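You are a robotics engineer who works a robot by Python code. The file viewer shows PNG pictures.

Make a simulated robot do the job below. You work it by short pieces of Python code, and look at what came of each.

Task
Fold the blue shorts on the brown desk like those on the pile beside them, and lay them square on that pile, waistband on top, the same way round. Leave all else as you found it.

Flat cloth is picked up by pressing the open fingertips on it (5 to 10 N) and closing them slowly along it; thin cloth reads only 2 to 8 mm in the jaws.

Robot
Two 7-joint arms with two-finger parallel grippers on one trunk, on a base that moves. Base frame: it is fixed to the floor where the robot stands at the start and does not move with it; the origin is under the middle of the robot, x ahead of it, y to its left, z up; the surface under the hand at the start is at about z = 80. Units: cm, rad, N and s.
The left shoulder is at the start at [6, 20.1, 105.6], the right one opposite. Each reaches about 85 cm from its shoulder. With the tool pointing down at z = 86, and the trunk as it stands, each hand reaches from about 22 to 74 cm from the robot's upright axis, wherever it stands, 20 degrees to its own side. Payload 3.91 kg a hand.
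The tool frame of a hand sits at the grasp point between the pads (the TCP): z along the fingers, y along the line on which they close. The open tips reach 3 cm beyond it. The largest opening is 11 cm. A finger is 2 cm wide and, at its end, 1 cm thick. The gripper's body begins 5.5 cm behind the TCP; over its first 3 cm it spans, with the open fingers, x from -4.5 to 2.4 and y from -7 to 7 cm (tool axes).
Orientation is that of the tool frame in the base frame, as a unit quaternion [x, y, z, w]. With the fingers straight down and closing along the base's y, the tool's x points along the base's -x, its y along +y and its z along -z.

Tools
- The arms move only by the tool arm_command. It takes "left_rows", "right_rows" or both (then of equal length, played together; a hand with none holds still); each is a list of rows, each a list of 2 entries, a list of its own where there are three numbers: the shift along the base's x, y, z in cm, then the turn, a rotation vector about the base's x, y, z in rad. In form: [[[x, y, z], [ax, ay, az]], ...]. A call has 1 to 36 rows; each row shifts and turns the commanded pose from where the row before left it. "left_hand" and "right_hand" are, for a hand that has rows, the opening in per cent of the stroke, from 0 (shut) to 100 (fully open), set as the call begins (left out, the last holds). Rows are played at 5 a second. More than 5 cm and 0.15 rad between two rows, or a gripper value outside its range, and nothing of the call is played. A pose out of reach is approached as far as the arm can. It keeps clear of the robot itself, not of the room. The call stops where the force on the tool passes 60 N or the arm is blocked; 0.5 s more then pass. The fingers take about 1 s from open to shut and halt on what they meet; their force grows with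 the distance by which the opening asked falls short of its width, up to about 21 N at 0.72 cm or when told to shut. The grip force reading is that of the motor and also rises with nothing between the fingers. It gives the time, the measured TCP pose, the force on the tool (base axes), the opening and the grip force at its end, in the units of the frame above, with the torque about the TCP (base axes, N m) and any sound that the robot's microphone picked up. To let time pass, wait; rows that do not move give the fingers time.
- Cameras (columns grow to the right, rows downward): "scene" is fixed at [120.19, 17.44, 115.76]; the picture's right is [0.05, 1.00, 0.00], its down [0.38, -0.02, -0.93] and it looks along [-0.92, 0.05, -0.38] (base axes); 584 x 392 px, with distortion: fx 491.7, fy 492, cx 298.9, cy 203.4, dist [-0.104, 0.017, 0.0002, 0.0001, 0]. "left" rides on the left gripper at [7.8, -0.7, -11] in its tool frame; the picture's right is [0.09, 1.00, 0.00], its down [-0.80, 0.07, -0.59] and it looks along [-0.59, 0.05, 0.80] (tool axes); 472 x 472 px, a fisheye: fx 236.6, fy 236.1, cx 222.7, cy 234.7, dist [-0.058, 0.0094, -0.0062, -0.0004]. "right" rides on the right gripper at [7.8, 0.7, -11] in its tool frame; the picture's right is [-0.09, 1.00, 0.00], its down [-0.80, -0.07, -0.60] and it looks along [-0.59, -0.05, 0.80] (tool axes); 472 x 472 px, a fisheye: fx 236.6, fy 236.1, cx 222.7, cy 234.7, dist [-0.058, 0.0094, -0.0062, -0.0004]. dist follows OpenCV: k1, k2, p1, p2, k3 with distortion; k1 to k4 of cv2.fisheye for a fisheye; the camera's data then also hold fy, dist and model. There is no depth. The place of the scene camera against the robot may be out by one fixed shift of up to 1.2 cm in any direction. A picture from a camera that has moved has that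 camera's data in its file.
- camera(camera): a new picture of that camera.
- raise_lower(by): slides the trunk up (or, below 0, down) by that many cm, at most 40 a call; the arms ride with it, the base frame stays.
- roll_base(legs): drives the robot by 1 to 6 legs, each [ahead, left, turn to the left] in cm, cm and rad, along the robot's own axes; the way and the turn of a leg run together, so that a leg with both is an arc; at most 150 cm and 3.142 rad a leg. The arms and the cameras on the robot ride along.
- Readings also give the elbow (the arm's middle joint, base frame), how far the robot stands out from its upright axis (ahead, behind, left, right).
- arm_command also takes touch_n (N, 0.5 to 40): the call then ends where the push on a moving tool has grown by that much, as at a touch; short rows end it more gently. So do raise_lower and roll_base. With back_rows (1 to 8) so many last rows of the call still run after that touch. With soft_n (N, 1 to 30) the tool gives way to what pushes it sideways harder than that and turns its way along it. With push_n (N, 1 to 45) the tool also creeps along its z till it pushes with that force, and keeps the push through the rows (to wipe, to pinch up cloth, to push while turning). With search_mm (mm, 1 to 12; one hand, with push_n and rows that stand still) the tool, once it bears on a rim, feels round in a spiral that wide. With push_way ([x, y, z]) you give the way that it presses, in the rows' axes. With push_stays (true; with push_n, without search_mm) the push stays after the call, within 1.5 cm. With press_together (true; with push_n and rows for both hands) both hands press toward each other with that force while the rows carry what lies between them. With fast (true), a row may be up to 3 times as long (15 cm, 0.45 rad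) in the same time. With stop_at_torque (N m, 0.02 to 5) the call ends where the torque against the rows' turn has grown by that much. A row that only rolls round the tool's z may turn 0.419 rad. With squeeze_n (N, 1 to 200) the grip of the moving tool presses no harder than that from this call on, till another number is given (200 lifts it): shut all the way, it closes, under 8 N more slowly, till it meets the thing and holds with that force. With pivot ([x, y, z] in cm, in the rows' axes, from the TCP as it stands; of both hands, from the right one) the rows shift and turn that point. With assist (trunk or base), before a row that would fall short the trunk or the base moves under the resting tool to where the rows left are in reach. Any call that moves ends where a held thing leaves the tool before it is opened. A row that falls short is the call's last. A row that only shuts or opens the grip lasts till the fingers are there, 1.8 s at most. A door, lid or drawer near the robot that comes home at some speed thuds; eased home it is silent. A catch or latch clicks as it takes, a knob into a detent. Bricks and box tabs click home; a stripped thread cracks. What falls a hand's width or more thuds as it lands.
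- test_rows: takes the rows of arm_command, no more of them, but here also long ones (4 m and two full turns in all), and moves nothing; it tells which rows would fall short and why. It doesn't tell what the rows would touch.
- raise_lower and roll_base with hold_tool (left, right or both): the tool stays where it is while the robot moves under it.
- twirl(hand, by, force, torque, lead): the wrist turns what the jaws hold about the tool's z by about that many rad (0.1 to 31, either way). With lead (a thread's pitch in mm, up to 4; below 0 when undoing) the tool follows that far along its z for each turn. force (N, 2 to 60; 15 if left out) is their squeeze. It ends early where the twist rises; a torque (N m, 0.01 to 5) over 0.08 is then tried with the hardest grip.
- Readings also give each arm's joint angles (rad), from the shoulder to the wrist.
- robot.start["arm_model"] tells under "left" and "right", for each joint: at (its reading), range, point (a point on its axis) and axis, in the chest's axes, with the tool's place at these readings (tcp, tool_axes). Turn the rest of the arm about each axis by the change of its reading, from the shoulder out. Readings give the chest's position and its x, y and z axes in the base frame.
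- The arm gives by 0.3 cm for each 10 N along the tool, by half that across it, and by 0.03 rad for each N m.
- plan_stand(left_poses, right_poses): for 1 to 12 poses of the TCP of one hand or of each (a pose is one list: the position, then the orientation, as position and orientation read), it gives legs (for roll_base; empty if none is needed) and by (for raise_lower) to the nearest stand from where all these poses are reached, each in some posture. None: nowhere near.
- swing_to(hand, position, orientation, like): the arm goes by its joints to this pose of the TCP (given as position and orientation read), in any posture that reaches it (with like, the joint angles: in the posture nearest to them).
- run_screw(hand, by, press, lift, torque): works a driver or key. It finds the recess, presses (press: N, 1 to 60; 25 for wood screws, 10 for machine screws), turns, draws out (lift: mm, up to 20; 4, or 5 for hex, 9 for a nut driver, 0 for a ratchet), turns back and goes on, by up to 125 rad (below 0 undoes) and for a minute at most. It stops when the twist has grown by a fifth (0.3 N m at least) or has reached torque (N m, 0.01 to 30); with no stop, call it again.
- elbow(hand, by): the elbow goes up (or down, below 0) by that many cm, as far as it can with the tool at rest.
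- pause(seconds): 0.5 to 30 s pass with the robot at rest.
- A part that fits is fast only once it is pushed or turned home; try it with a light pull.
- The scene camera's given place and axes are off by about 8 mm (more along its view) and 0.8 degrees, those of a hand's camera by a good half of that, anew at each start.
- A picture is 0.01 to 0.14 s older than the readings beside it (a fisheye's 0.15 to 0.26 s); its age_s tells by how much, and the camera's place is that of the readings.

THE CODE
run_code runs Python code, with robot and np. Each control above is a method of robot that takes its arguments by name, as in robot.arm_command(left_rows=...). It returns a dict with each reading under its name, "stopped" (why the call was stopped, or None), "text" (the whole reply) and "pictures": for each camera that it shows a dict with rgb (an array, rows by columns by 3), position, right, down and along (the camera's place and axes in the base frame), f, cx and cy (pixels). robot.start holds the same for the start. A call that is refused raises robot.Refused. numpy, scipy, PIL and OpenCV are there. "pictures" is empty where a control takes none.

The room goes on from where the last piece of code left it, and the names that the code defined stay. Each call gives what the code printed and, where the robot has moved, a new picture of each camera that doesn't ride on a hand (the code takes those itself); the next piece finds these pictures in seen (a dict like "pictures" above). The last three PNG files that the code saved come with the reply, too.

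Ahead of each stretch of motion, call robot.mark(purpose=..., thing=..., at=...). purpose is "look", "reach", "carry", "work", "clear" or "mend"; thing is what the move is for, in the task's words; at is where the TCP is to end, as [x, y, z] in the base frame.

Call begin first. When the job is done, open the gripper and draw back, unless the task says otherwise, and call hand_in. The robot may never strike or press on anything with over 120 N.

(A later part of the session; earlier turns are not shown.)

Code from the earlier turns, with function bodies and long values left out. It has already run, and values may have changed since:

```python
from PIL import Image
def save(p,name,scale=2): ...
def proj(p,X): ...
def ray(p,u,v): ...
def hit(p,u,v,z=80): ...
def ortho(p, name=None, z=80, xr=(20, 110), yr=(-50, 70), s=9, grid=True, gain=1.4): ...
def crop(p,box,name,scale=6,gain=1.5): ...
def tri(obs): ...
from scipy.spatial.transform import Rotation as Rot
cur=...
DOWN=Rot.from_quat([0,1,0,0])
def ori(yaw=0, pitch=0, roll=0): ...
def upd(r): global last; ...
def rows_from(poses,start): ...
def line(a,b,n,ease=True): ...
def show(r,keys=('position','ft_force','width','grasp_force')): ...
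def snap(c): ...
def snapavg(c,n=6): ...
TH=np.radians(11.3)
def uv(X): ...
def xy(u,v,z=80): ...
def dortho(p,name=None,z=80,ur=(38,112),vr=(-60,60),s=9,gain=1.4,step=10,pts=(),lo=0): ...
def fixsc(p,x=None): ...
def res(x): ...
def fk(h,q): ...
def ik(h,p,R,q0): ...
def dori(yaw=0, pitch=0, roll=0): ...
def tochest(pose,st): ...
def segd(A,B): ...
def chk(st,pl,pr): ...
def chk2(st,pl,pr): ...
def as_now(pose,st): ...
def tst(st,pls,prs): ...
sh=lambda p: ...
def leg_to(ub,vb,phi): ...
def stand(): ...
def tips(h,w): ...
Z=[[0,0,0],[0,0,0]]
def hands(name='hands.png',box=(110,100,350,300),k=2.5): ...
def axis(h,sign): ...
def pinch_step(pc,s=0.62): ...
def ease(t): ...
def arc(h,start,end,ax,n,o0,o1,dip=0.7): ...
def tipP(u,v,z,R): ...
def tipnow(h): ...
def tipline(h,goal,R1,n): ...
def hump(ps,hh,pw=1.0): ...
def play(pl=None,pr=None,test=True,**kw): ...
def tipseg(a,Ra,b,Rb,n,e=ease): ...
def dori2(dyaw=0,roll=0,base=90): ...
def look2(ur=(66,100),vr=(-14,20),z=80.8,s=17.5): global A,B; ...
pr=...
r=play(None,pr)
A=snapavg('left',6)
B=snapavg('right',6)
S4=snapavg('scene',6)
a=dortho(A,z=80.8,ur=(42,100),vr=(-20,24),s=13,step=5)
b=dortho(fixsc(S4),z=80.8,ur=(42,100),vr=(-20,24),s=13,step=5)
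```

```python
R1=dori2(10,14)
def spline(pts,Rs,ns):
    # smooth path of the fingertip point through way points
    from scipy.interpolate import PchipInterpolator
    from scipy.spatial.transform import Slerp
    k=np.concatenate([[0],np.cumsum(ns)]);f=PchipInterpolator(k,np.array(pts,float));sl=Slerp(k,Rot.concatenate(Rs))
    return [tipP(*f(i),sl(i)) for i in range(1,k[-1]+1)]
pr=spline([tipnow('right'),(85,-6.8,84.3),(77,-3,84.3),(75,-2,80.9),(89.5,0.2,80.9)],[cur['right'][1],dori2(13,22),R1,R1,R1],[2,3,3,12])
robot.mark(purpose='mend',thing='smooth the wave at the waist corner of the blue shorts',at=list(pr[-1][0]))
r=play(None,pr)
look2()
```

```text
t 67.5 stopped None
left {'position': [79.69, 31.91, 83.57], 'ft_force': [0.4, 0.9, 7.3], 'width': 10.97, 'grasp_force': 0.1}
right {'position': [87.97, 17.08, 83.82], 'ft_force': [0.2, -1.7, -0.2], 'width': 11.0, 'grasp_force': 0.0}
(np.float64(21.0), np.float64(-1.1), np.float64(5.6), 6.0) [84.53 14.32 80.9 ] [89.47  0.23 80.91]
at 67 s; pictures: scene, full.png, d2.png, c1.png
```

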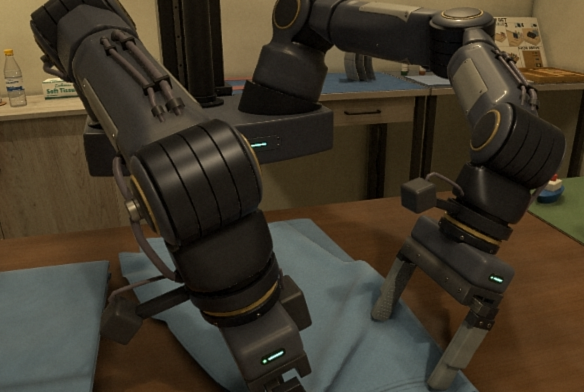

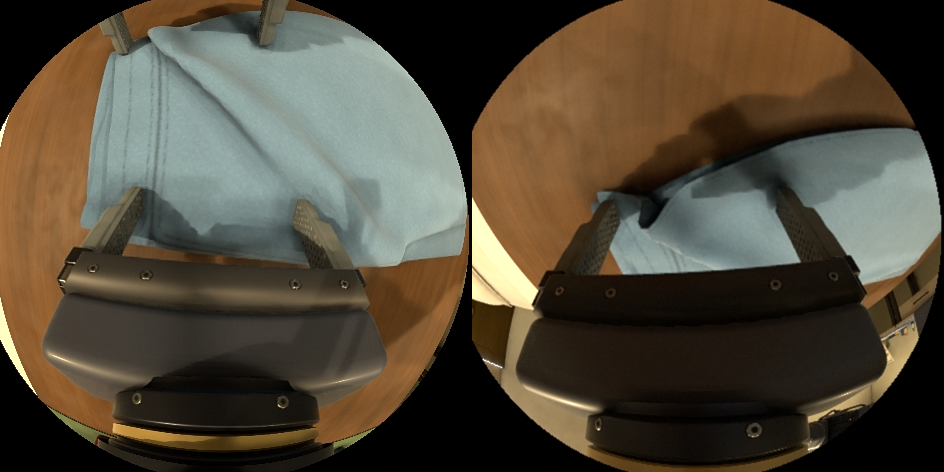

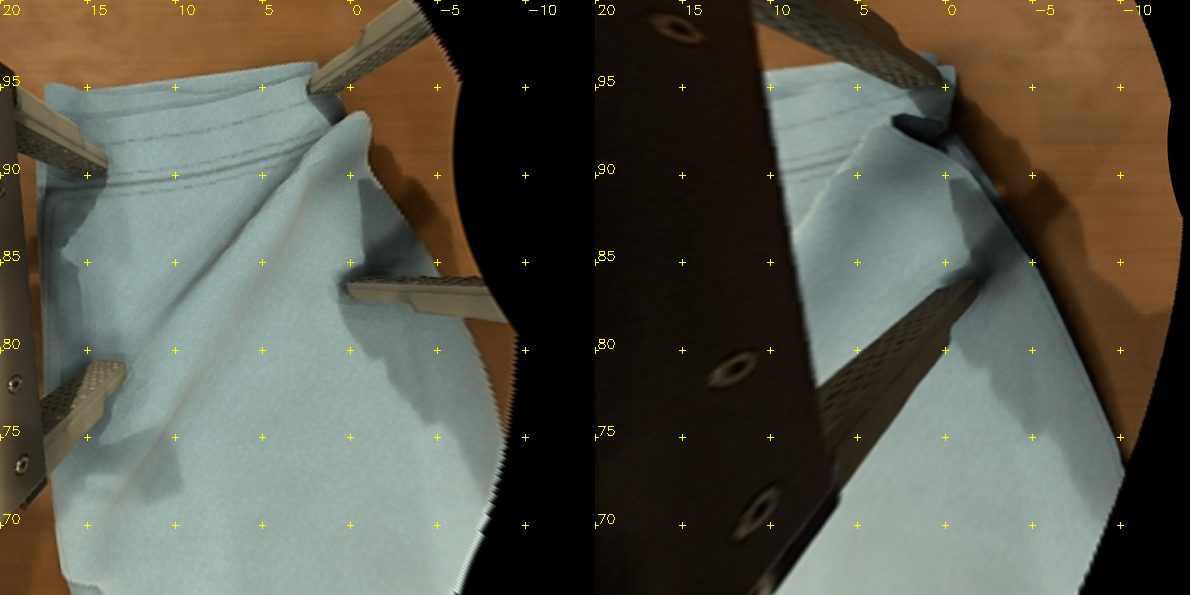

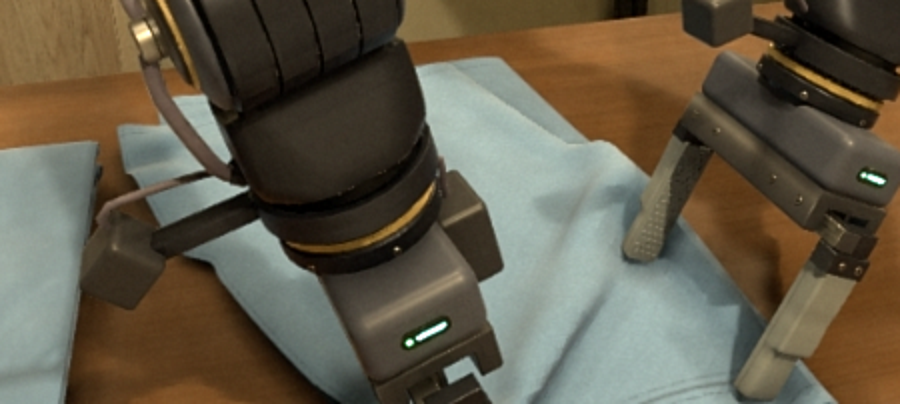

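```python
A=snapavg('left',6);B=snapavg('right',6);S4=snapavg('scene',6)
a=dortho(A,z=80.6,ur=(42,100),vr=(-22,24),s=13,step=5);b=dortho(fixsc(S4),z=80.6,ur=(42,100),vr=(-22,24),s=13,step=5)
Image.fromarray(np.hstack([a,b])).save('d2.png')
crop(S4,(90,200,400,392),'c1.png',4,1.8)
```

```text
at 67 s; pictures: d2.png, c1.png
```

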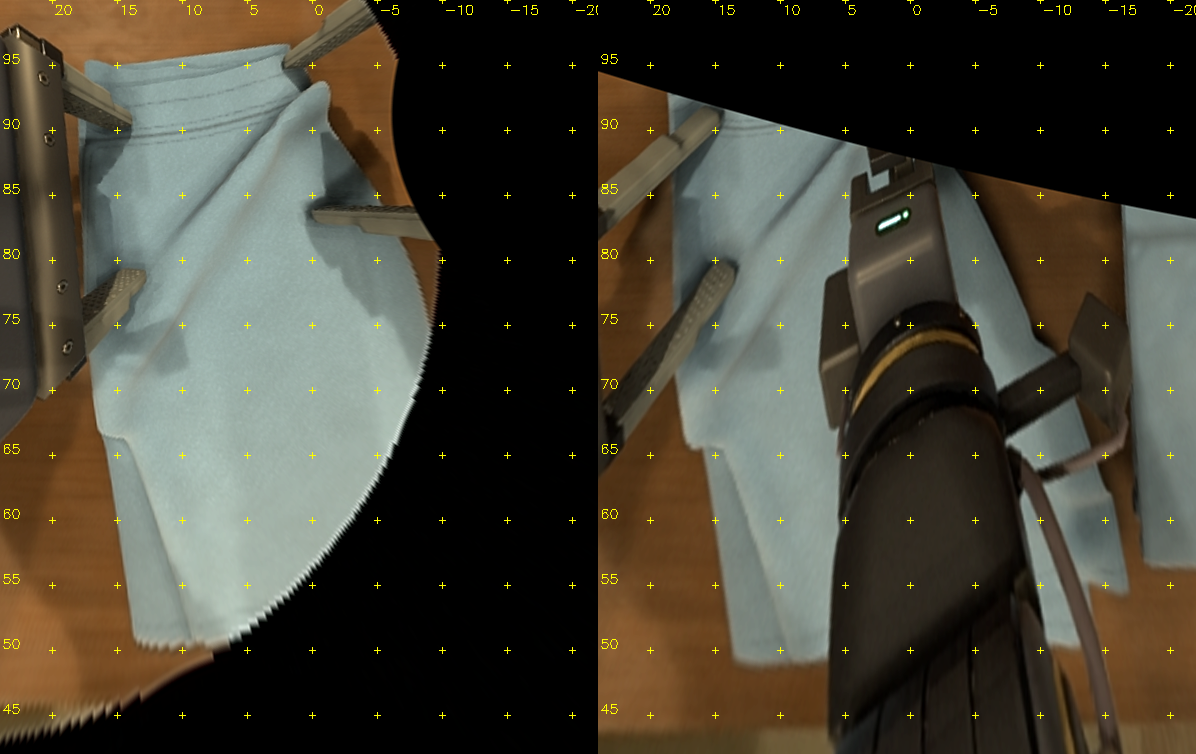

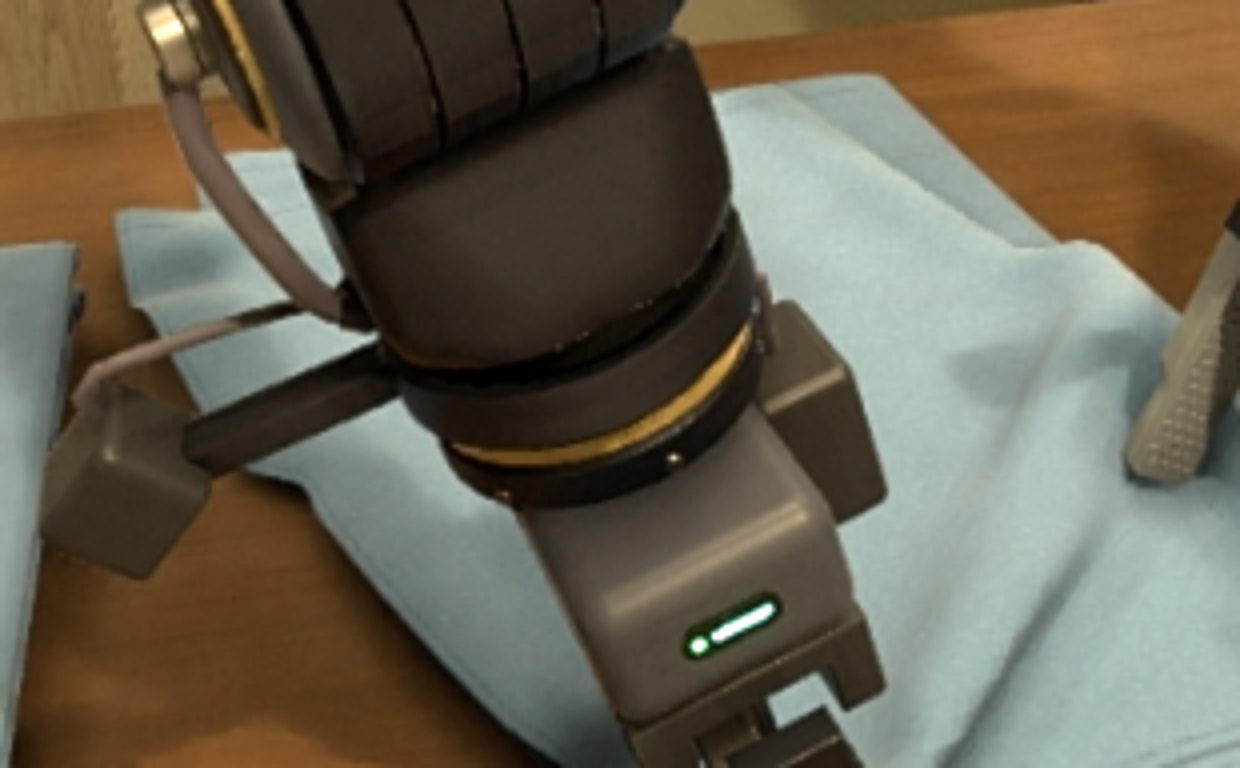

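```python
RL=dori(90,25,-10)
pl=spline([tipnow('left'),(84.8,14.2,83.5),(86,12.5,86),(93.6,3.8,84.5)],[cur['left'][1],dori2(5,-25),dori(92,5,-22),RL],[2,3,8])
pr=spline([tipnow('right'),(89.2,0,84.5),(80,-5,87),(55.6,-14.8,85.5)],[cur['right'][1],dori2(10,14),dori2(8,10),dori2(5,0)],[2,3,8])
pl=[(p,R) for p,R in pl]
print(max(np.linalg.norm(a[0]) for a in rows_from(pr,cur['right'])))
robot.mark(purpose='mend',thing='pull the top layer of the blue shorts straight',at=list(xy(50.5,-14.6,83.3)))
# fingers stay open until they are off the cloth
r=play(pl[:2],pr[:2])
r=play(pl[2:],pr[2:],left_hand=0,right_hand=0)
if r:
    A=snapavg('left',3);B=snapavg('right',3)
    a=dortho(A,z=80.6,ur=(76,100),vr=(-8,16),s=24,step=2,pts=[tipnow('left')[:2]]);b=dortho(B,z=80.4,ur=(44,68),vr=(-24,0),s=24,step=2,pts=[tipnow('right')[:2]])
    Image.fromarray(np.hstack([a,b])).save('d2.png');Image.fromarray(np.clip(np.hstack([A['rgb'],B['rgb']])*1.4,0,255).astype(np.uint8)).save('full.png')
```

```text
4.3146033028441035
t 69.0 stopped None
left {'position': [79.94, 31.67, 85.9], 'ft_force': [0.0, 0.1, 0.1], 'width': 11.0, 'grasp_force': 0.0}
right {'position': [87.75, 16.7, 87.49], 'ft_force': [0.7, -1.5, -0.5], 'width': 11.0, 'grasp_force': 0.0}
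(np.float64(21.0), np.float64(-1.0), np.float64(5.6), 6.0) [84.7  14.13 83.18] [89.21 -0.11 84.58]
t 72.3 stopped None
left {'position': [89.67, 22.29, 87.07], 'ft_force': [-0.1, -0.5, -0.3], 'width': 0.0, 'grasp_force': 14.7}
right {'position': [57.44, -3.54, 88.47], 'ft_force': [0.6, -1.4, -0.6], 'width': 0.0, 'grasp_force': 16.0}
(np.float64(21.0), np.float64(-1.0), np.float64(5.6), 6.1) [93.55  3.82 84.38] [ 55.63 -14.73  85.47]
at 72 s; pictures: scene, d2.png, full.png
```

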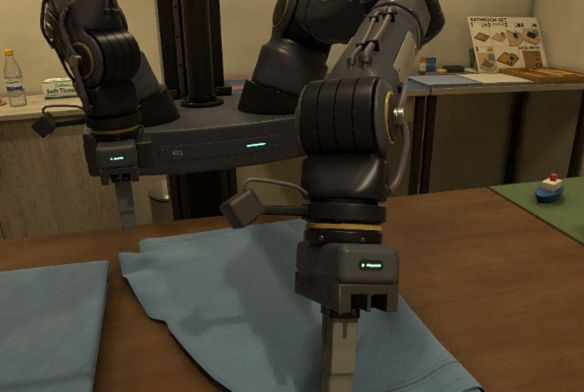

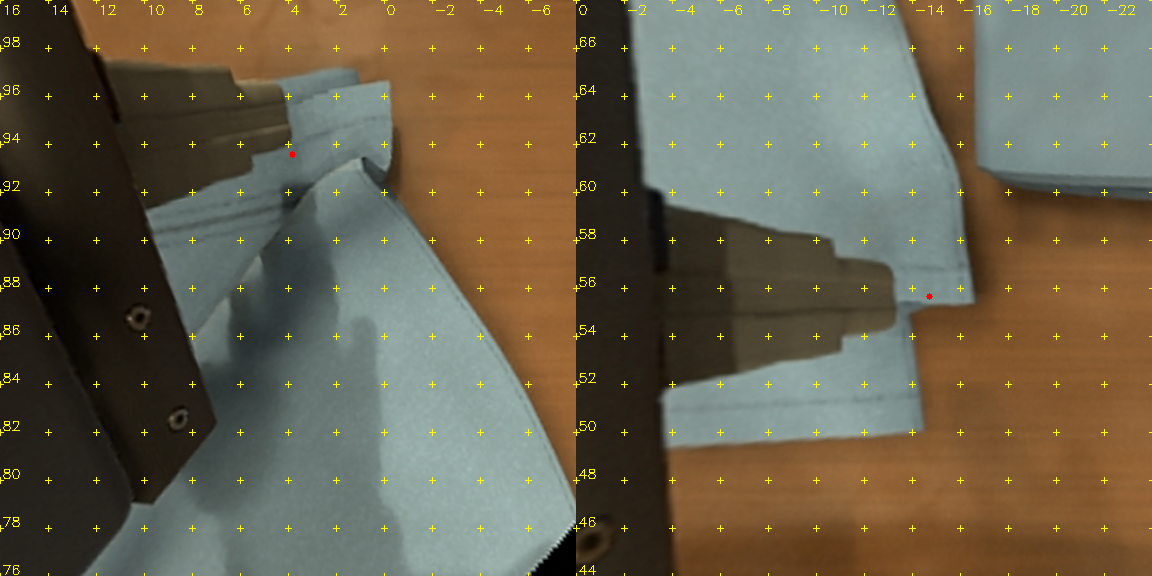

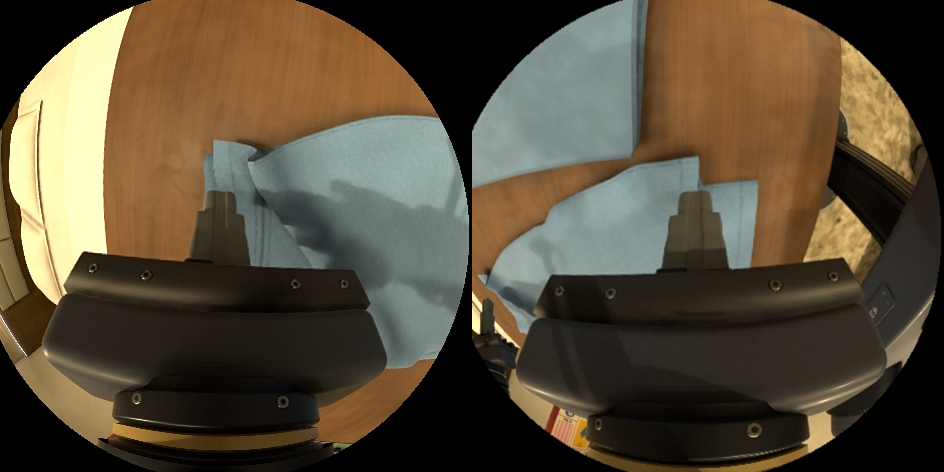

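```python
r=play(tipline('left',(94.6,2.7,81.5),RL,3),tipline('right',(56.6,-15.4,80.7),dori2(5,0),3))
r=upd(robot.arm_command(left_rows=[Z]*4,right_rows=[Z]*4,push_n=5));show(r);print(tipnow('left'),tipnow('right'))
```

```text
t 73.4 stopped None
left {'position': [90.94, 21.41, 84.26], 'ft_force': [-0.3, -0.2, 0.0], 'width': 0.0, 'grasp_force': 14.0}
right {'position': [58.51, -4.09, 83.68], 'ft_force': [0.5, -1.4, -0.5], 'width': 0.0, 'grasp_force': 16.5}
(np.float64(21.0), np.float64(-1.1), np.float64(5.6), 6.1) [94.63  2.69 81.58] [ 56.57 -15.48  80.68]
t 74.6 stopped None
left {'position': [91.2, 21.4, 83.75], 'ft_force': [-1.4, 0.1, 3.6], 'width': 0.0, 'grasp_force': 14.4}
right {'position': [58.5, -4.07, 83.29], 'ft_force': [0.6, -2.0, 7.0], 'width': 0.0, 'grasp_force': 16.5}
[94.8900258   2.63497359 81.07228016] [ 56.56845672 -15.4539511   80.29      ]
at 75 s; pictures: scene
```

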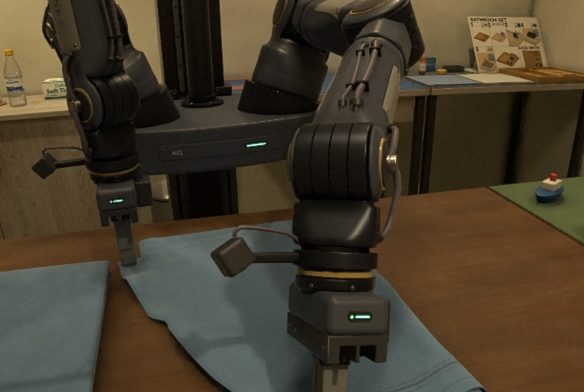

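```python
n=8;d=xy(-5.2,0.3,0)
w=np.diff([ease(i/n) for i in range(n+1)])
r=upd(robot.arm_command(left_rows=[Z]*n,right_rows=[[list(map(float,d*k)),[0,0,0]] for k in w],push_n=4));show(r);print(tipnow('left'),tipnow('right'))
A=snapavg('left',3);B=snapavg('right',3)
a=dortho(A,z=80.6,ur=(70,100),vr=(-14,16),s=20,step=5);b=dortho(B,z=80.4,ur=(44,74),vr=(-26,4),s=20,step=5)
Image.fromarray(np.hstack([a,b])).save('d2.png');Image.fromarray(np.clip(np.hstack([A['rgb'],B['rgb']])*1.4,0,255).astype(np.uint8)).save('full.png')
crop(snapavg('scene',3),(60,190,510,392),'c1.png',2,1.7)
```

```text
t 76.6 stopped None
left {'position': [91.22, 21.39, 83.75], 'ft_force': [-1.2, 0.1, 3.1], 'width': 0.0, 'grasp_force': 14.4}
right {'position': [53.51, -4.68, 83.32], 'ft_force': [3.2, -0.9, 4.0], 'width': 0.0, 'grasp_force': 16.3}
[94.90767863  2.62124852 81.07228016] [ 51.57307606 -15.06682098  80.32006   ]
at 77 s; pictures: scene, d2.png, full.png, c1.png
```

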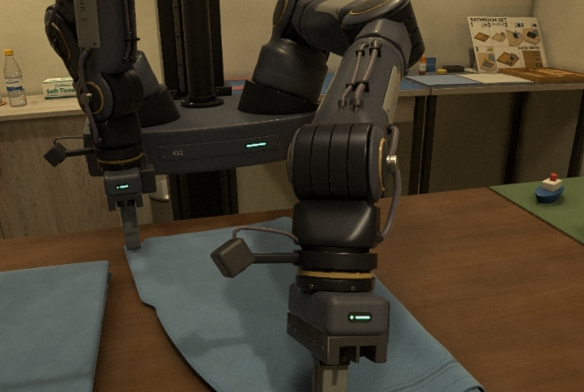

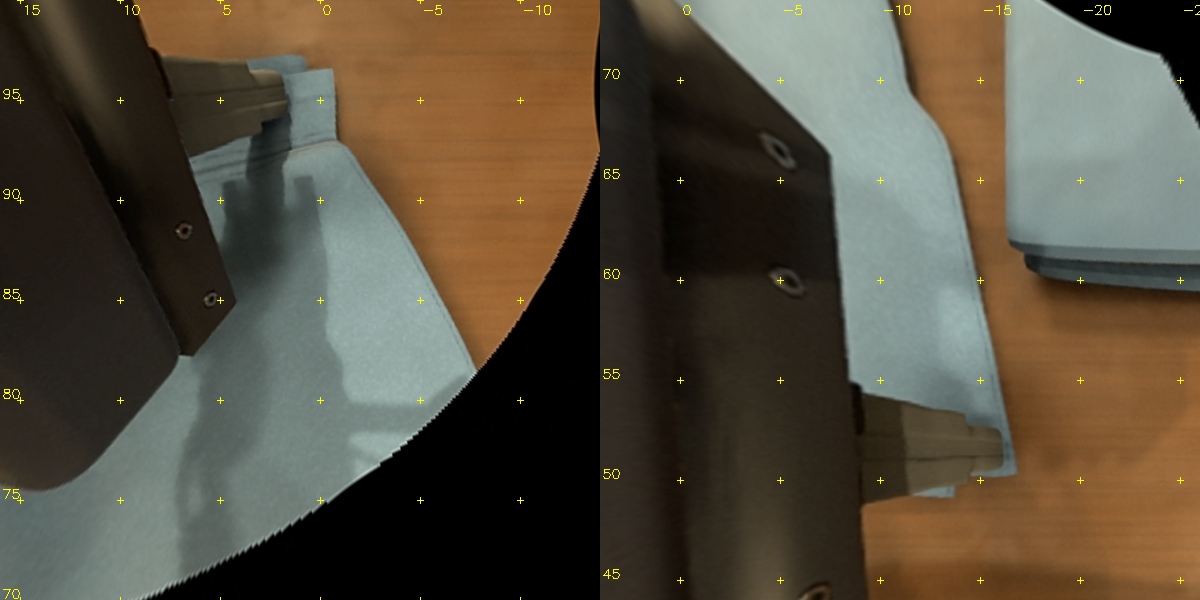

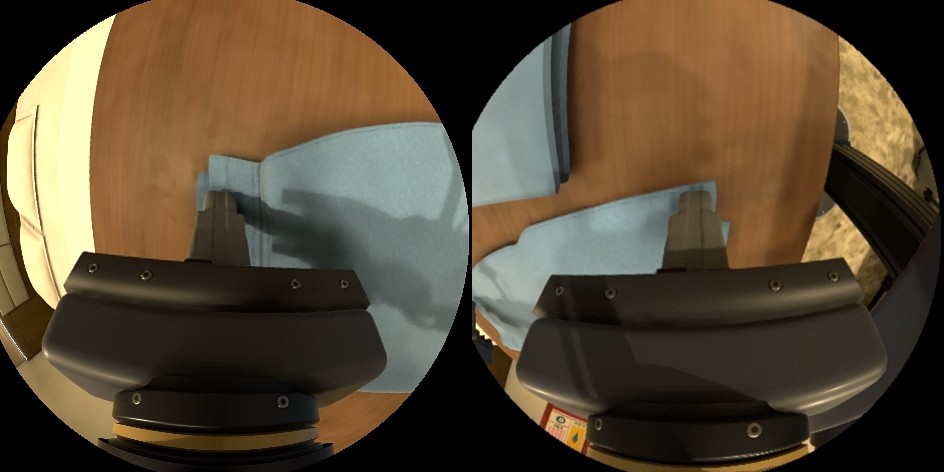

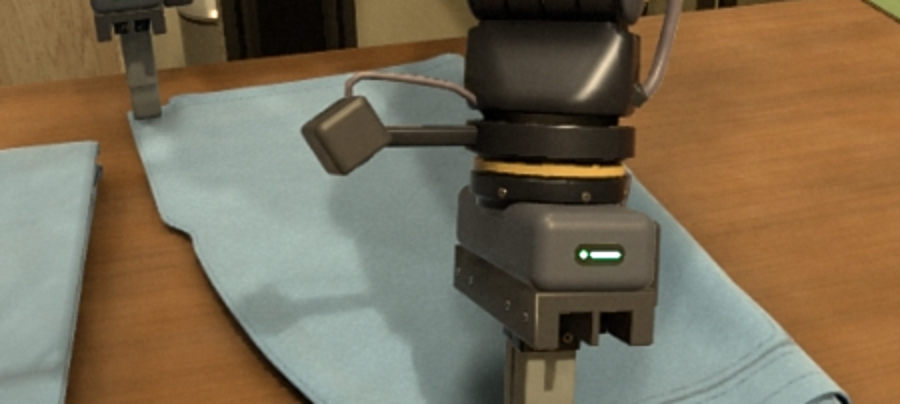

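```python
RG=dori2(7,0)
pl=spline([tipnow('left'),(94.3,3,84.5),(86,7,87),(68.2,13.3,85.5)],[cur['left'][1],RL,dori(92,15,-7),RG],[2,3,8])
pr=spline([tipnow('right'),(51.7,-15,84),(56,-13.5,86.5),(70.6,-6.8,85.5)],[cur['right'][1],dori2(5,0),dori2(6,0),RG],[2,3,8])
robot.mark(purpose='reach',thing='the blue shorts at the cross-fold line',at=list(xy(68.2,13.3,83.6)))
r=play(pl[:2],pr[:2])
r=play(pl[2:],pr[2:],left_hand=70,right_hand=70)
if r:
    A=snapavg('left',4);B=snapavg('right',4);S5=snapavg('scene',4)
    a=dortho(A,z=80.7,ur=(44,100),vr=(-20,24),s=13,step=5,pts=tips('left',7.7));b=dortho(B,z=80.6,ur=(44,100),vr=(-20,24),s=13,step=5,pts=tips('right',7.7))
    Image.fromarray(np.hstack([a,b])).save('d2.png');Image.fromarray(np.clip(np.hstack([A['rgb'],B['rgb']])*1.4,0,255).astype(np.uint8)).save('full.png')
    dortho(fixsc(S5),'d1.png',z=80.7,ur=(44,100),vr=(-22,24),s=13,step=5,pts=tips('left',7.7)+tips('right',7.7))
```

```text
t 77.4 stopped None
left {'position': [90.62, 21.62, 86.91], 'ft_force': [-0.2, -0.4, -0.1], 'width': 0.0, 'grasp_force': 15.1}
right {'position': [53.51, -4.77, 86.88], 'ft_force': [0.7, -1.7, -0.6], 'width': 0.0, 'grasp_force': 16.2}
(np.float64(21.0), np.float64(-1.0), np.float64(5.6), 6.1) [94.37  2.98 84.23] [ 51.54 -15.16  83.88]
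t 80.8 stopped None
left {'position': [64.28, 26.37, 88.51], 'ft_force': [-0.2, -0.3, -0.3], 'width': 7.67, 'grasp_force': 0.0}
right {'position': [70.49, 7.27, 88.48], 'ft_force': [0.6, -1.6, -0.6], 'width': 7.72, 'grasp_force': 0.1}
(np.float64(21.0), np.float64(-1.0), np.float64(5.6), 6.0) [68.22 13.26 85.51] [70.53 -6.7  85.48]
at 81 s; pictures: scene, d2.png, full.png, d1.png
```

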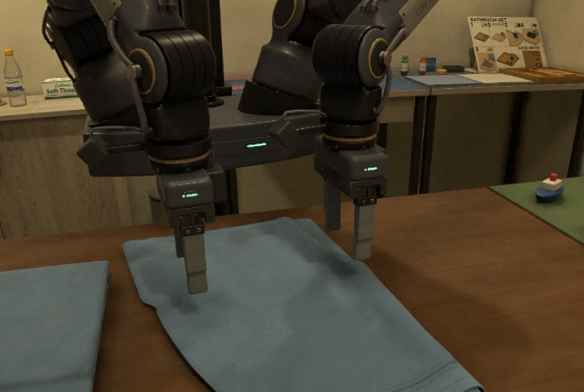

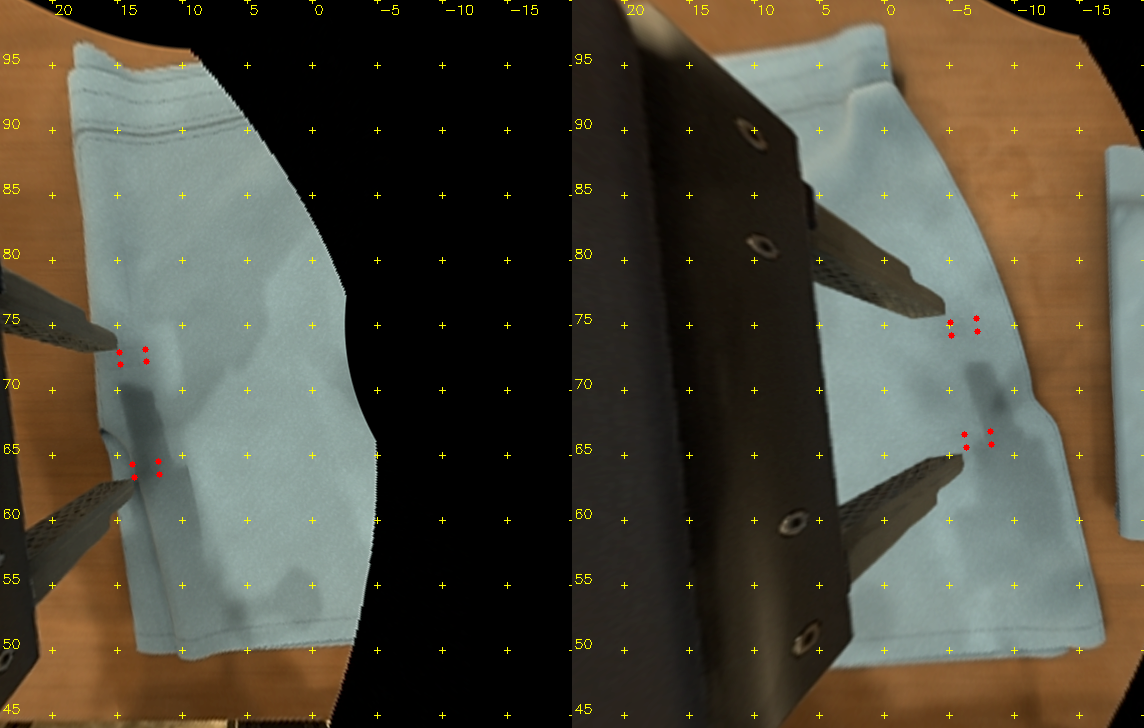

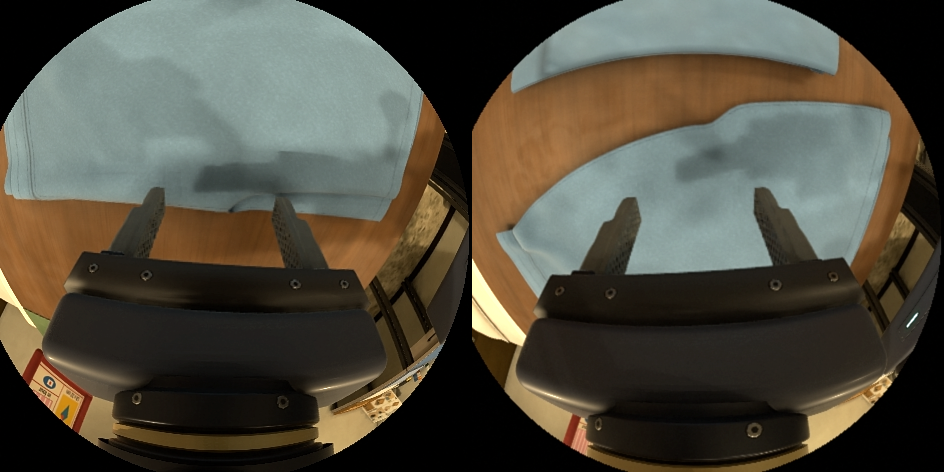

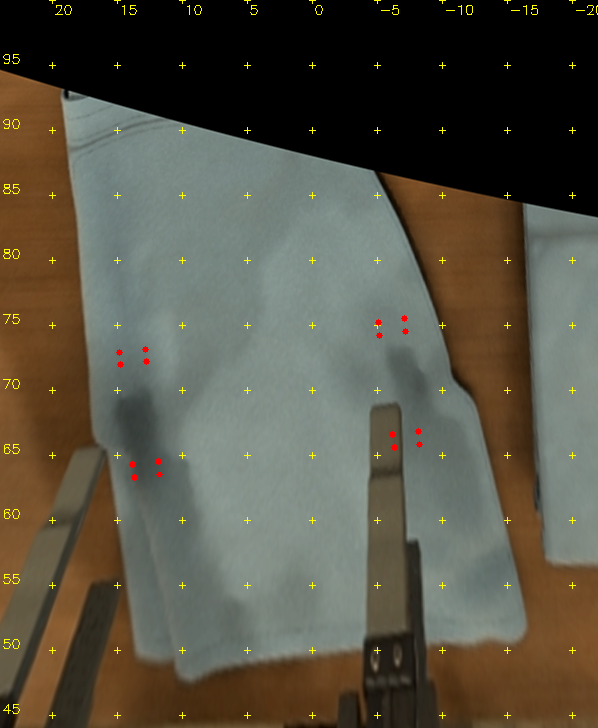

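```python
r=play(tipline('left',(68.5,12.9,81.1),RG,3),tipline('right',(70.4,-6.6,81.1),RG,3))
r=upd(robot.arm_command(left_rows=[Z]*4,right_rows=[Z]*4,push_n=8));show(r);print(tipnow('left'),tipnow('right'))
robot.mark(purpose='work',thing='pinch up both layers of the blue shorts',at=list(cur['left'][0]))
for pc in (55,40):
    r=upd(robot.arm_command(left_rows=[Z],right_rows=[Z],left_hand=pc,right_hand=pc,push_n=8));show(r)
A,B=hands(box=(90,40,370,280),k=2.1);crop(snapavg('scene',3),(60,190,510,392),'c1.png',2,1.7)
```

```text
t 82.0 stopped None
left {'position': [64.68, 26.02, 84.15], 'ft_force': [0.0, -0.4, -0.4], 'width': 7.67, 'grasp_force': 0.0}
right {'position': [70.36, 7.32, 84.02], 'ft_force': [0.6, -1.7, -0.9], 'width': 7.72, 'grasp_force': 0.1}
(np.float64(21.0), np.float64(-1.0), np.float64(5.6), 6.1) [68.5  12.85 81.15] [70.44 -6.61 81.02]
t 83.1 stopped None
left {'position': [64.66, 26.06, 83.46], 'ft_force': [-0.8, 0.7, 7.7], 'width': 7.64, 'grasp_force': 0.1}
right {'position': [70.34, 7.38, 83.44], 'ft_force': [-0.2, -1.9, 10.0], 'width': 7.72, 'grasp_force': 0.1}
[68.50881102 12.88932928 80.460006  ] [70.43099363 -6.54624574 80.44001199]
t 84.1 stopped None
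left {'position': [64.75, 26.03, 83.46], 'ft_force': [0.3, -0.4, 7.5], 'width': 5.8, 'grasp_force': 1.9}
right {'position': [70.37, 7.41, 83.45], 'ft_force': [0.1, -1.4, 7.7], 'width': 5.85, 'grasp_force': 1.1}
t 84.9 stopped None
left {'position': [64.77, 26.06, 83.46], 'ft_force': [0.6, -1.0, 8.8], 'width': 4.37, 'grasp_force': 2.2}
right {'position': [70.36, 7.41, 83.45], 'ft_force': [0.5, -1.5, 8.0], 'width': 4.34, 'grasp_force': 1.5}
at 85 s; pictures: scene, hands.png, c1.png
```

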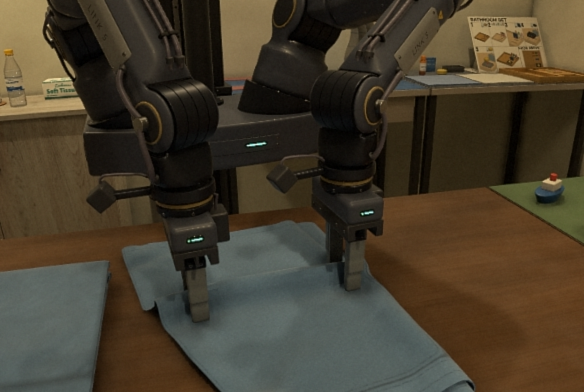

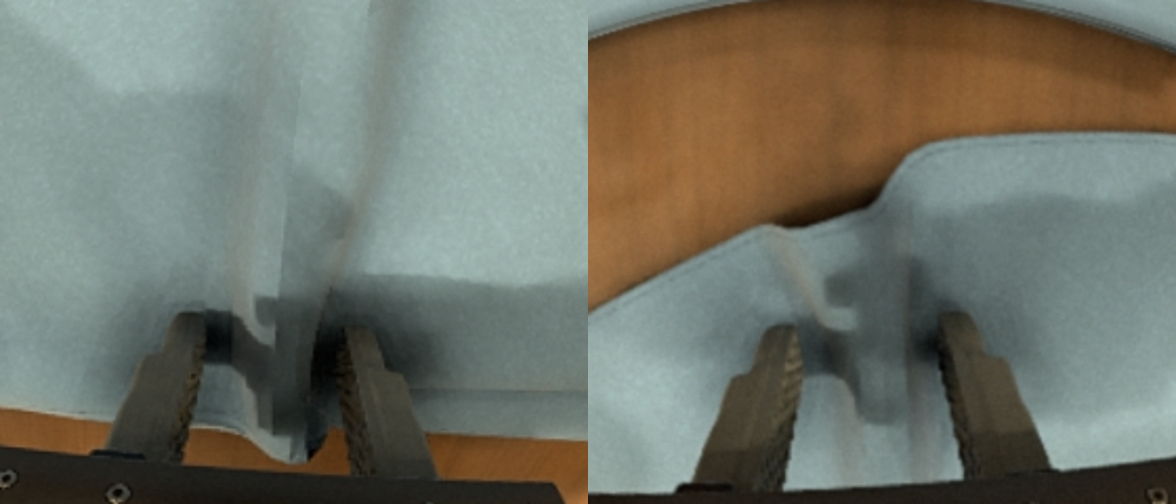

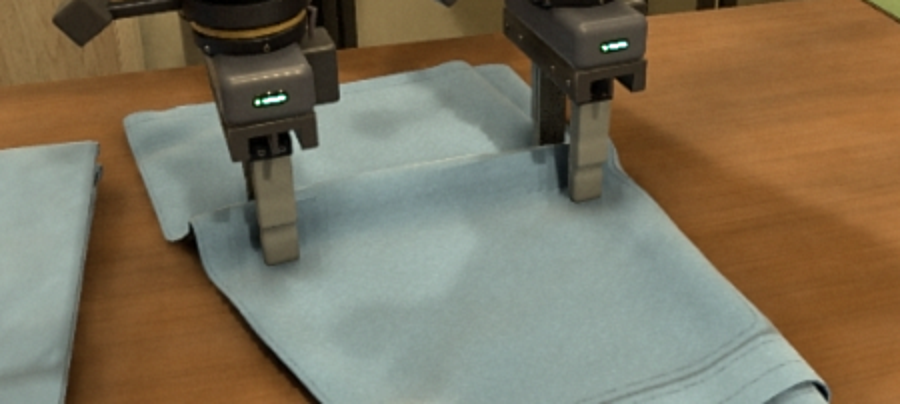

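```python
for pc,n in ((26,1),(13,1),(0,2)):
    r=upd(robot.arm_command(left_rows=[Z]*n,right_rows=[Z]*n,left_hand=pc,right_hand=pc,push_n=7));show(r)
A,B=hands(box=(90,40,370,280),k=2.1);S6=snapavg('scene',3);crop(S6,(60,190,510,392),'c1.png',2,1.7)
a=dortho(A,z=80.7,ur=(44,100),vr=(-20,24),s=13,step=5);b=dortho(B,z=80.6,ur=(44,100),vr=(-20,24),s=13,step=5)
Image.fromarray(np.hstack([a,b])).save('d2.png');print(tipnow('left'),tipnow('right'))
```

```text
t 86.0 stopped None
left {'position': [64.74, 26.03, 83.51], 'ft_force': [-0.8, 0.3, 6.4], 'width': 2.76, 'grasp_force': 2.3}
right {'position': [70.37, 7.44, 83.46], 'ft_force': [0.5, -1.5, 7.2], 'width': 2.76, 'grasp_force': 2.0}
t 87.6 stopped stopped in row 1 (right hand): the held thing left the tool; the commanded pose is now the measured one
left {'position': [64.76, 26.04, 83.68], 'ft_force': [-1.3, 0.1, 3.0], 'width': 1.51, 'grasp_force': 3.4}
right {'position': [70.36, 7.41, 83.55], 'ft_force': [-0.3, -0.8, 1.2], 'width': 1.3, 'grasp_force': 12.6}
t 89.1 stopped None
left {'position': [64.79, 26.08, 83.65], 'ft_force': [-0.9, -0.7, 7.4], 'width': 1.22, 'grasp_force': 19.3}
right {'position': [70.36, 7.44, 83.46], 'ft_force': [0.3, -1.2, 6.8], 'width': 1.25, 'grasp_force': 21.4}
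[68.63959198 12.86651576 80.65003   ] [70.46707578 -6.47876325 80.46005394]
at 89 s; pictures: scene, hands.png, c1.png, d2.png
```

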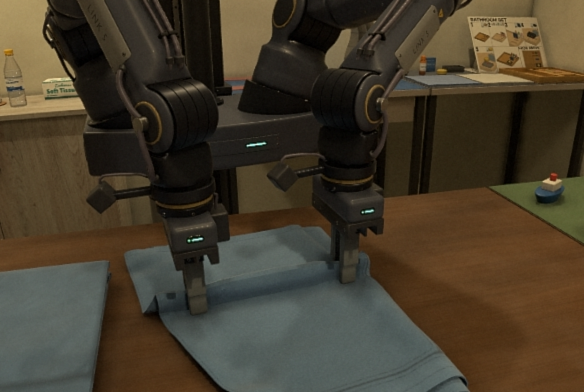

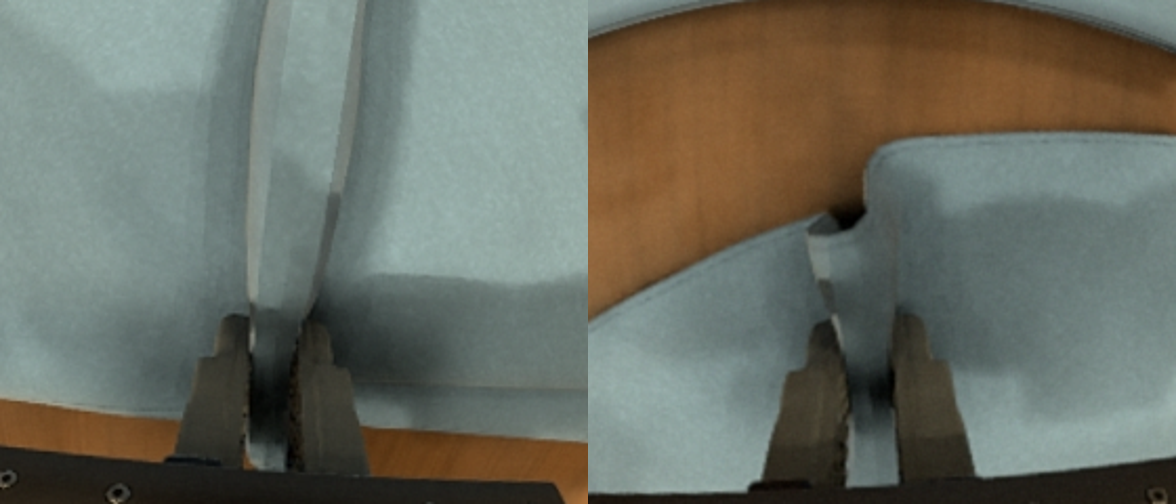

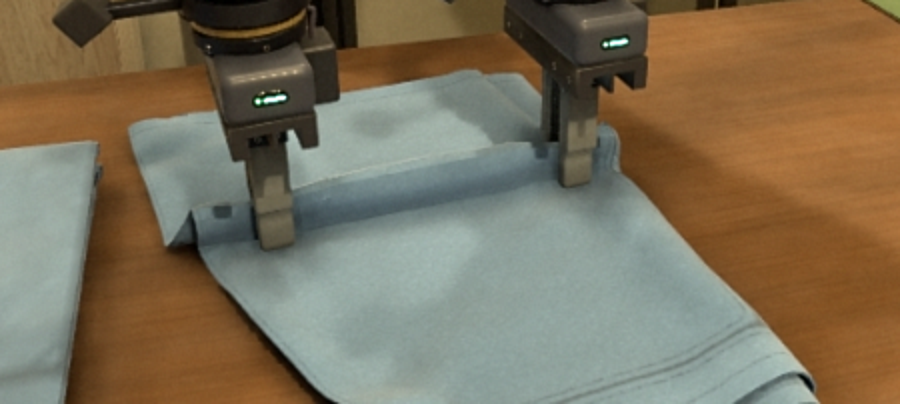

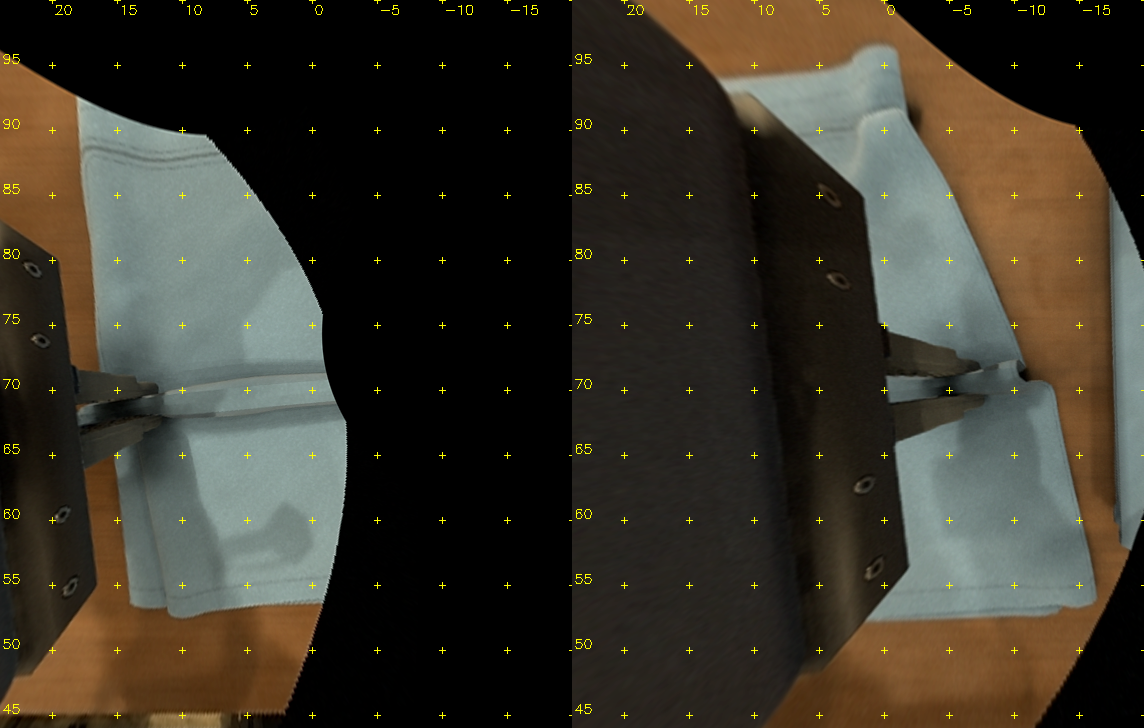

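```python
n=16
R2=dori(90,10,0)
pl=tipline('left',(71.5,12.3,109),R2,n);pr=tipline('right',(71.5,-7.1,109),R2,n)
robot.mark(purpose='carry',thing='the blue shorts, folded across, onto the pile',at=list(xy(61,-20.3,85.5)))
r=play(pl,pr)
A=snapavg('left',3);B=snapavg('right',3);Image.fromarray(np.clip(np.hstack([A['rgb'],B['rgb']])*1.4,0,255).astype(np.uint8)).save('full.png')
S7=snapavg('scene',4);crop(S7,(0,0,584,392),'c1.png',2,1.6)
```

```text
t 93.4 stopped None
left {'position': [67.15, 25.96, 111.69], 'ft_force': [-0.4, -0.7, -1.8], 'width': 1.14, 'grasp_force': 17.3}
right {'position': [71.01, 6.89, 111.66], 'ft_force': [0.7, -0.9, -2.3], 'width': 1.22, 'grasp_force': 20.7}
(np.float64(21.0), np.float64(-1.0), np.float64(5.6), 6.1) [ 71.45  12.32 108.73] [ 71.5   -7.15 108.71]
at 95 s; pictures: scene, full.png, c1.png
```

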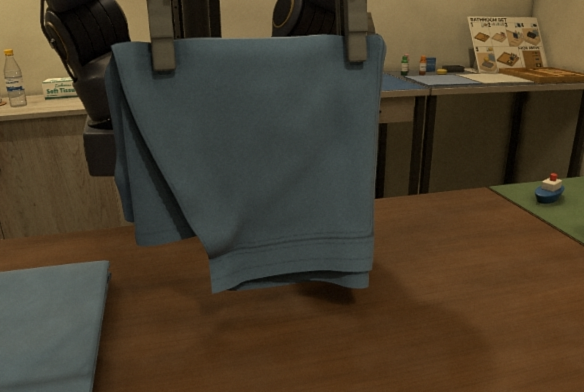

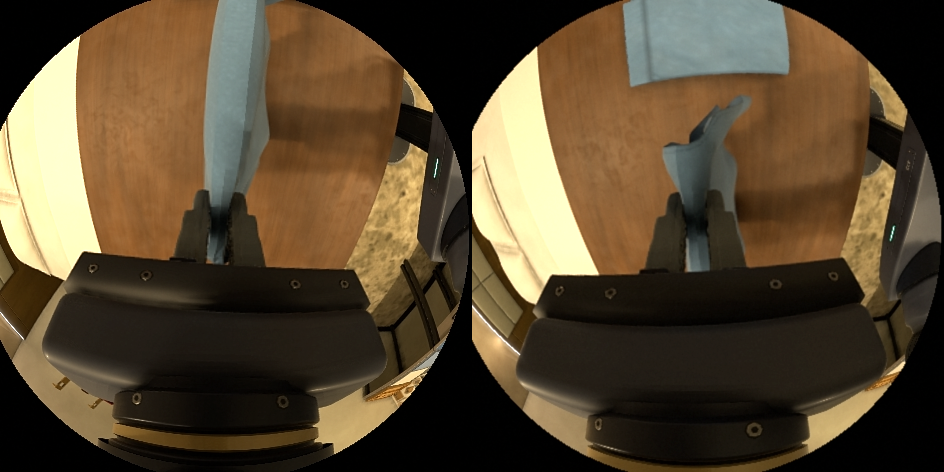

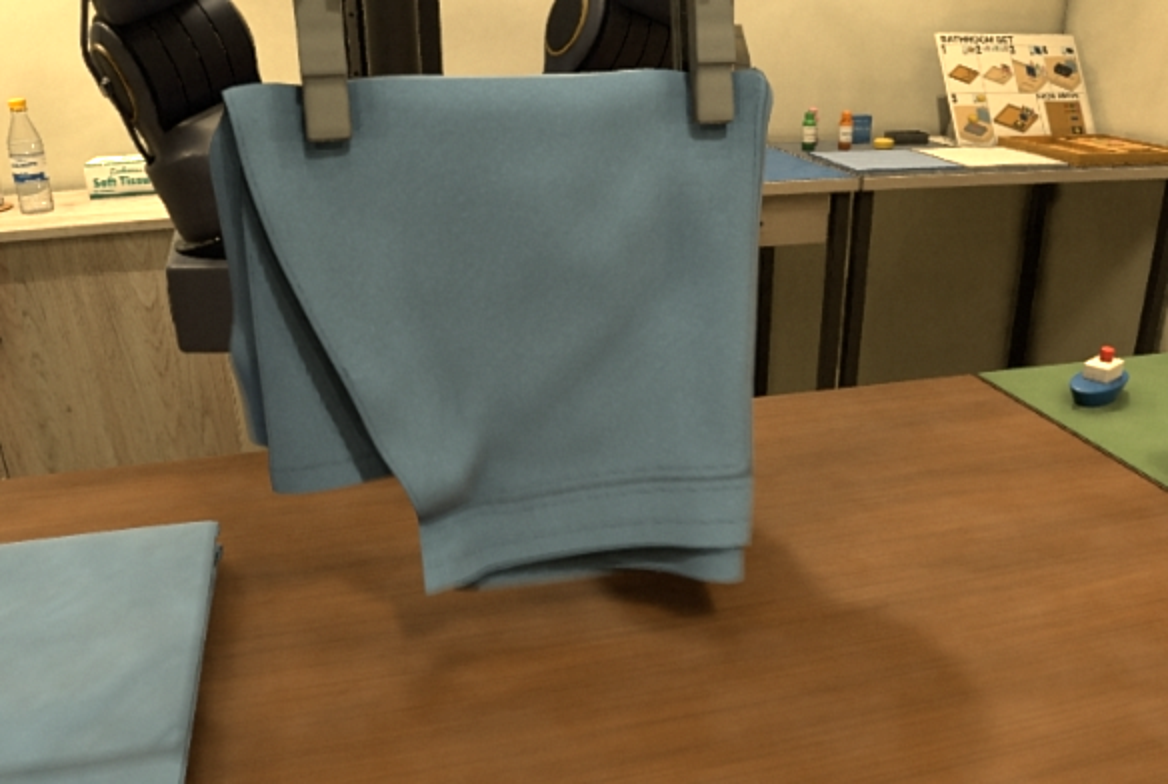

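```python
def hitu(p,px,py,u):
    d=ray(p,px,py);o=np.array(p['position']);n_=xy(1,0,0);return uv(o+d*(u-o@n_)/(d@n_)).round(1)
q=fixsc(S7)
for nm,(a,b),u in [('tipL',(713,124),72.9),('tipR',(328,140),72.9),('topL',(768,75),71.5),('topR',(224,92),71.5),('waistL',(748,545),72.5),('waistL2',(742,582),71.5),('waistR',(427,593),72.5),('hemR',(273,491),69.5),('hemR2',(255,443),66)]:
    print(nm,hitu(q,a/2-.5,b/2-.5,u))
B=snapavg('right',6)
dortho(B,'d1.png',z=82,ur=(52,94),vr=(-40,0),s=22,step=5)
print(uv(B['position']))
for a,b in [(159,86),(316,74)]: print(uv(hit(B,a,b,82)).round(1))
```

```text
tipL [ 72.9  13.  108.1]
tipR [ 72.9  -6.6 108.2]
topL [ 71.5  16.6 110.4]
topR [ 71.5 -11.3 110.6]
waistL [72.5 16.1 82.5]
waistL2 [71.5 16.2 79.2]
waistR [72.5 -3.8 82.1]
hemR [ 69.5 -12.   88.4]
hemR2 [ 66.  -13.1  90.1]
[ 68.4020035  -14.87139593 122.3       ]
[ 86.8 -16.9  82. ]
[ 59.9 -17.6  82. ]
at 97 s; pictures: d1.png
```

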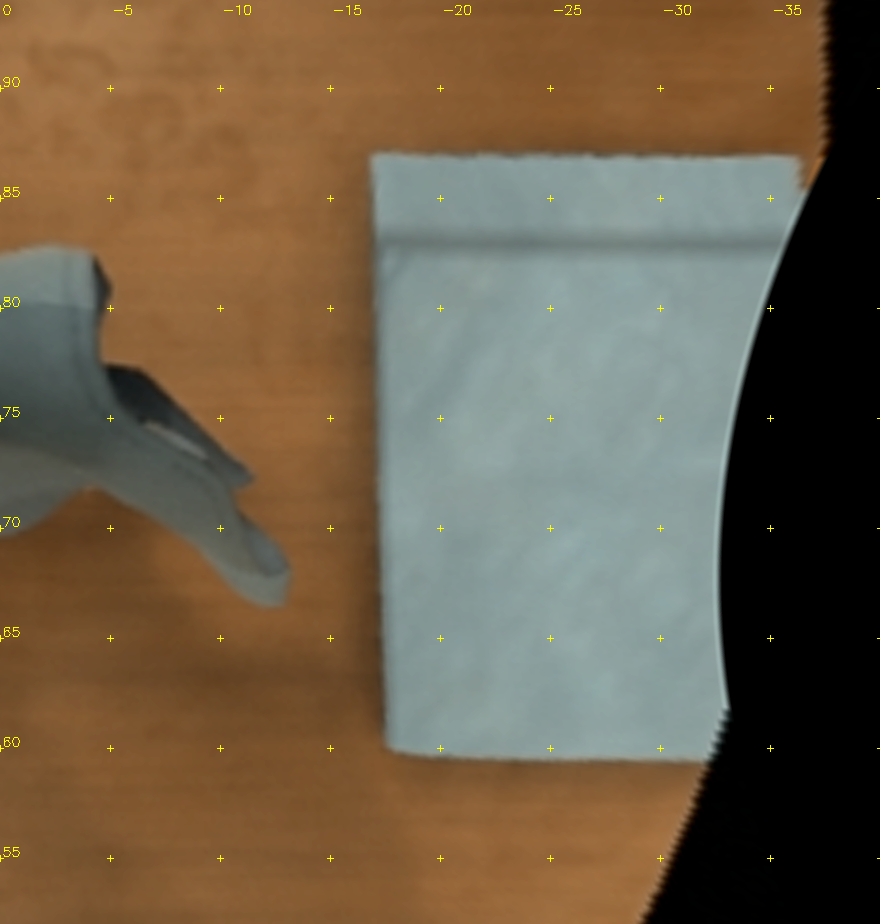

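```python
st=(17.5,-21,0,stand()[3])
VL,VR=-20.7,-40.1
R3=dori(90,28,0)
s_l,s_r=tipP(87.5,VL,111,R3),tipP(87.5,VR,111,R3)
e_l,e_r=tipP(63.3,VL,83.8,dori(90,55,0)),tipP(63.3,VR,83.8,dori(90,55,0))
nl,nr=as_now(s_l,st),as_now(s_r,st)
pl=line(cur['left'],nl,12);pr=line(cur['right'],nr,12)
pl=hump(pl,1.5,0.6);pr=hump(pr,1.5,0.6)
t=robot.test_rows(left_rows=rows_from(pl+[as_now(p,st) for p in line(s_l,e_l,6)],cur['left']),right_rows=rows_from(pr+[as_now(p,st) for p in line(s_r,e_r,6)],cur['right']))['text'];print(t)
print(uv(nl[0]),uv(nr[0]),chk2(st,s_l,s_r),chk2(st,e_l,e_r))
```

```text
left hand would fall short: row 17, 18 (row 17: joint 5, 7 at its end (1 is at the shoulder); short by 2.4 cm and 0.035 rad; another posture of the arm reaches the last pose; with assist the robot looks for a place from which the rows are in reach)
[ 89.20555559   5.94511122 113.61884278] [ 91.09942372 -13.36222582 113.61884278] [ 0.  60.1  0.  56.8 19.4] [ 0.  32.1  0.  25.3  9.2]
at 97 s; pictures: scene
```

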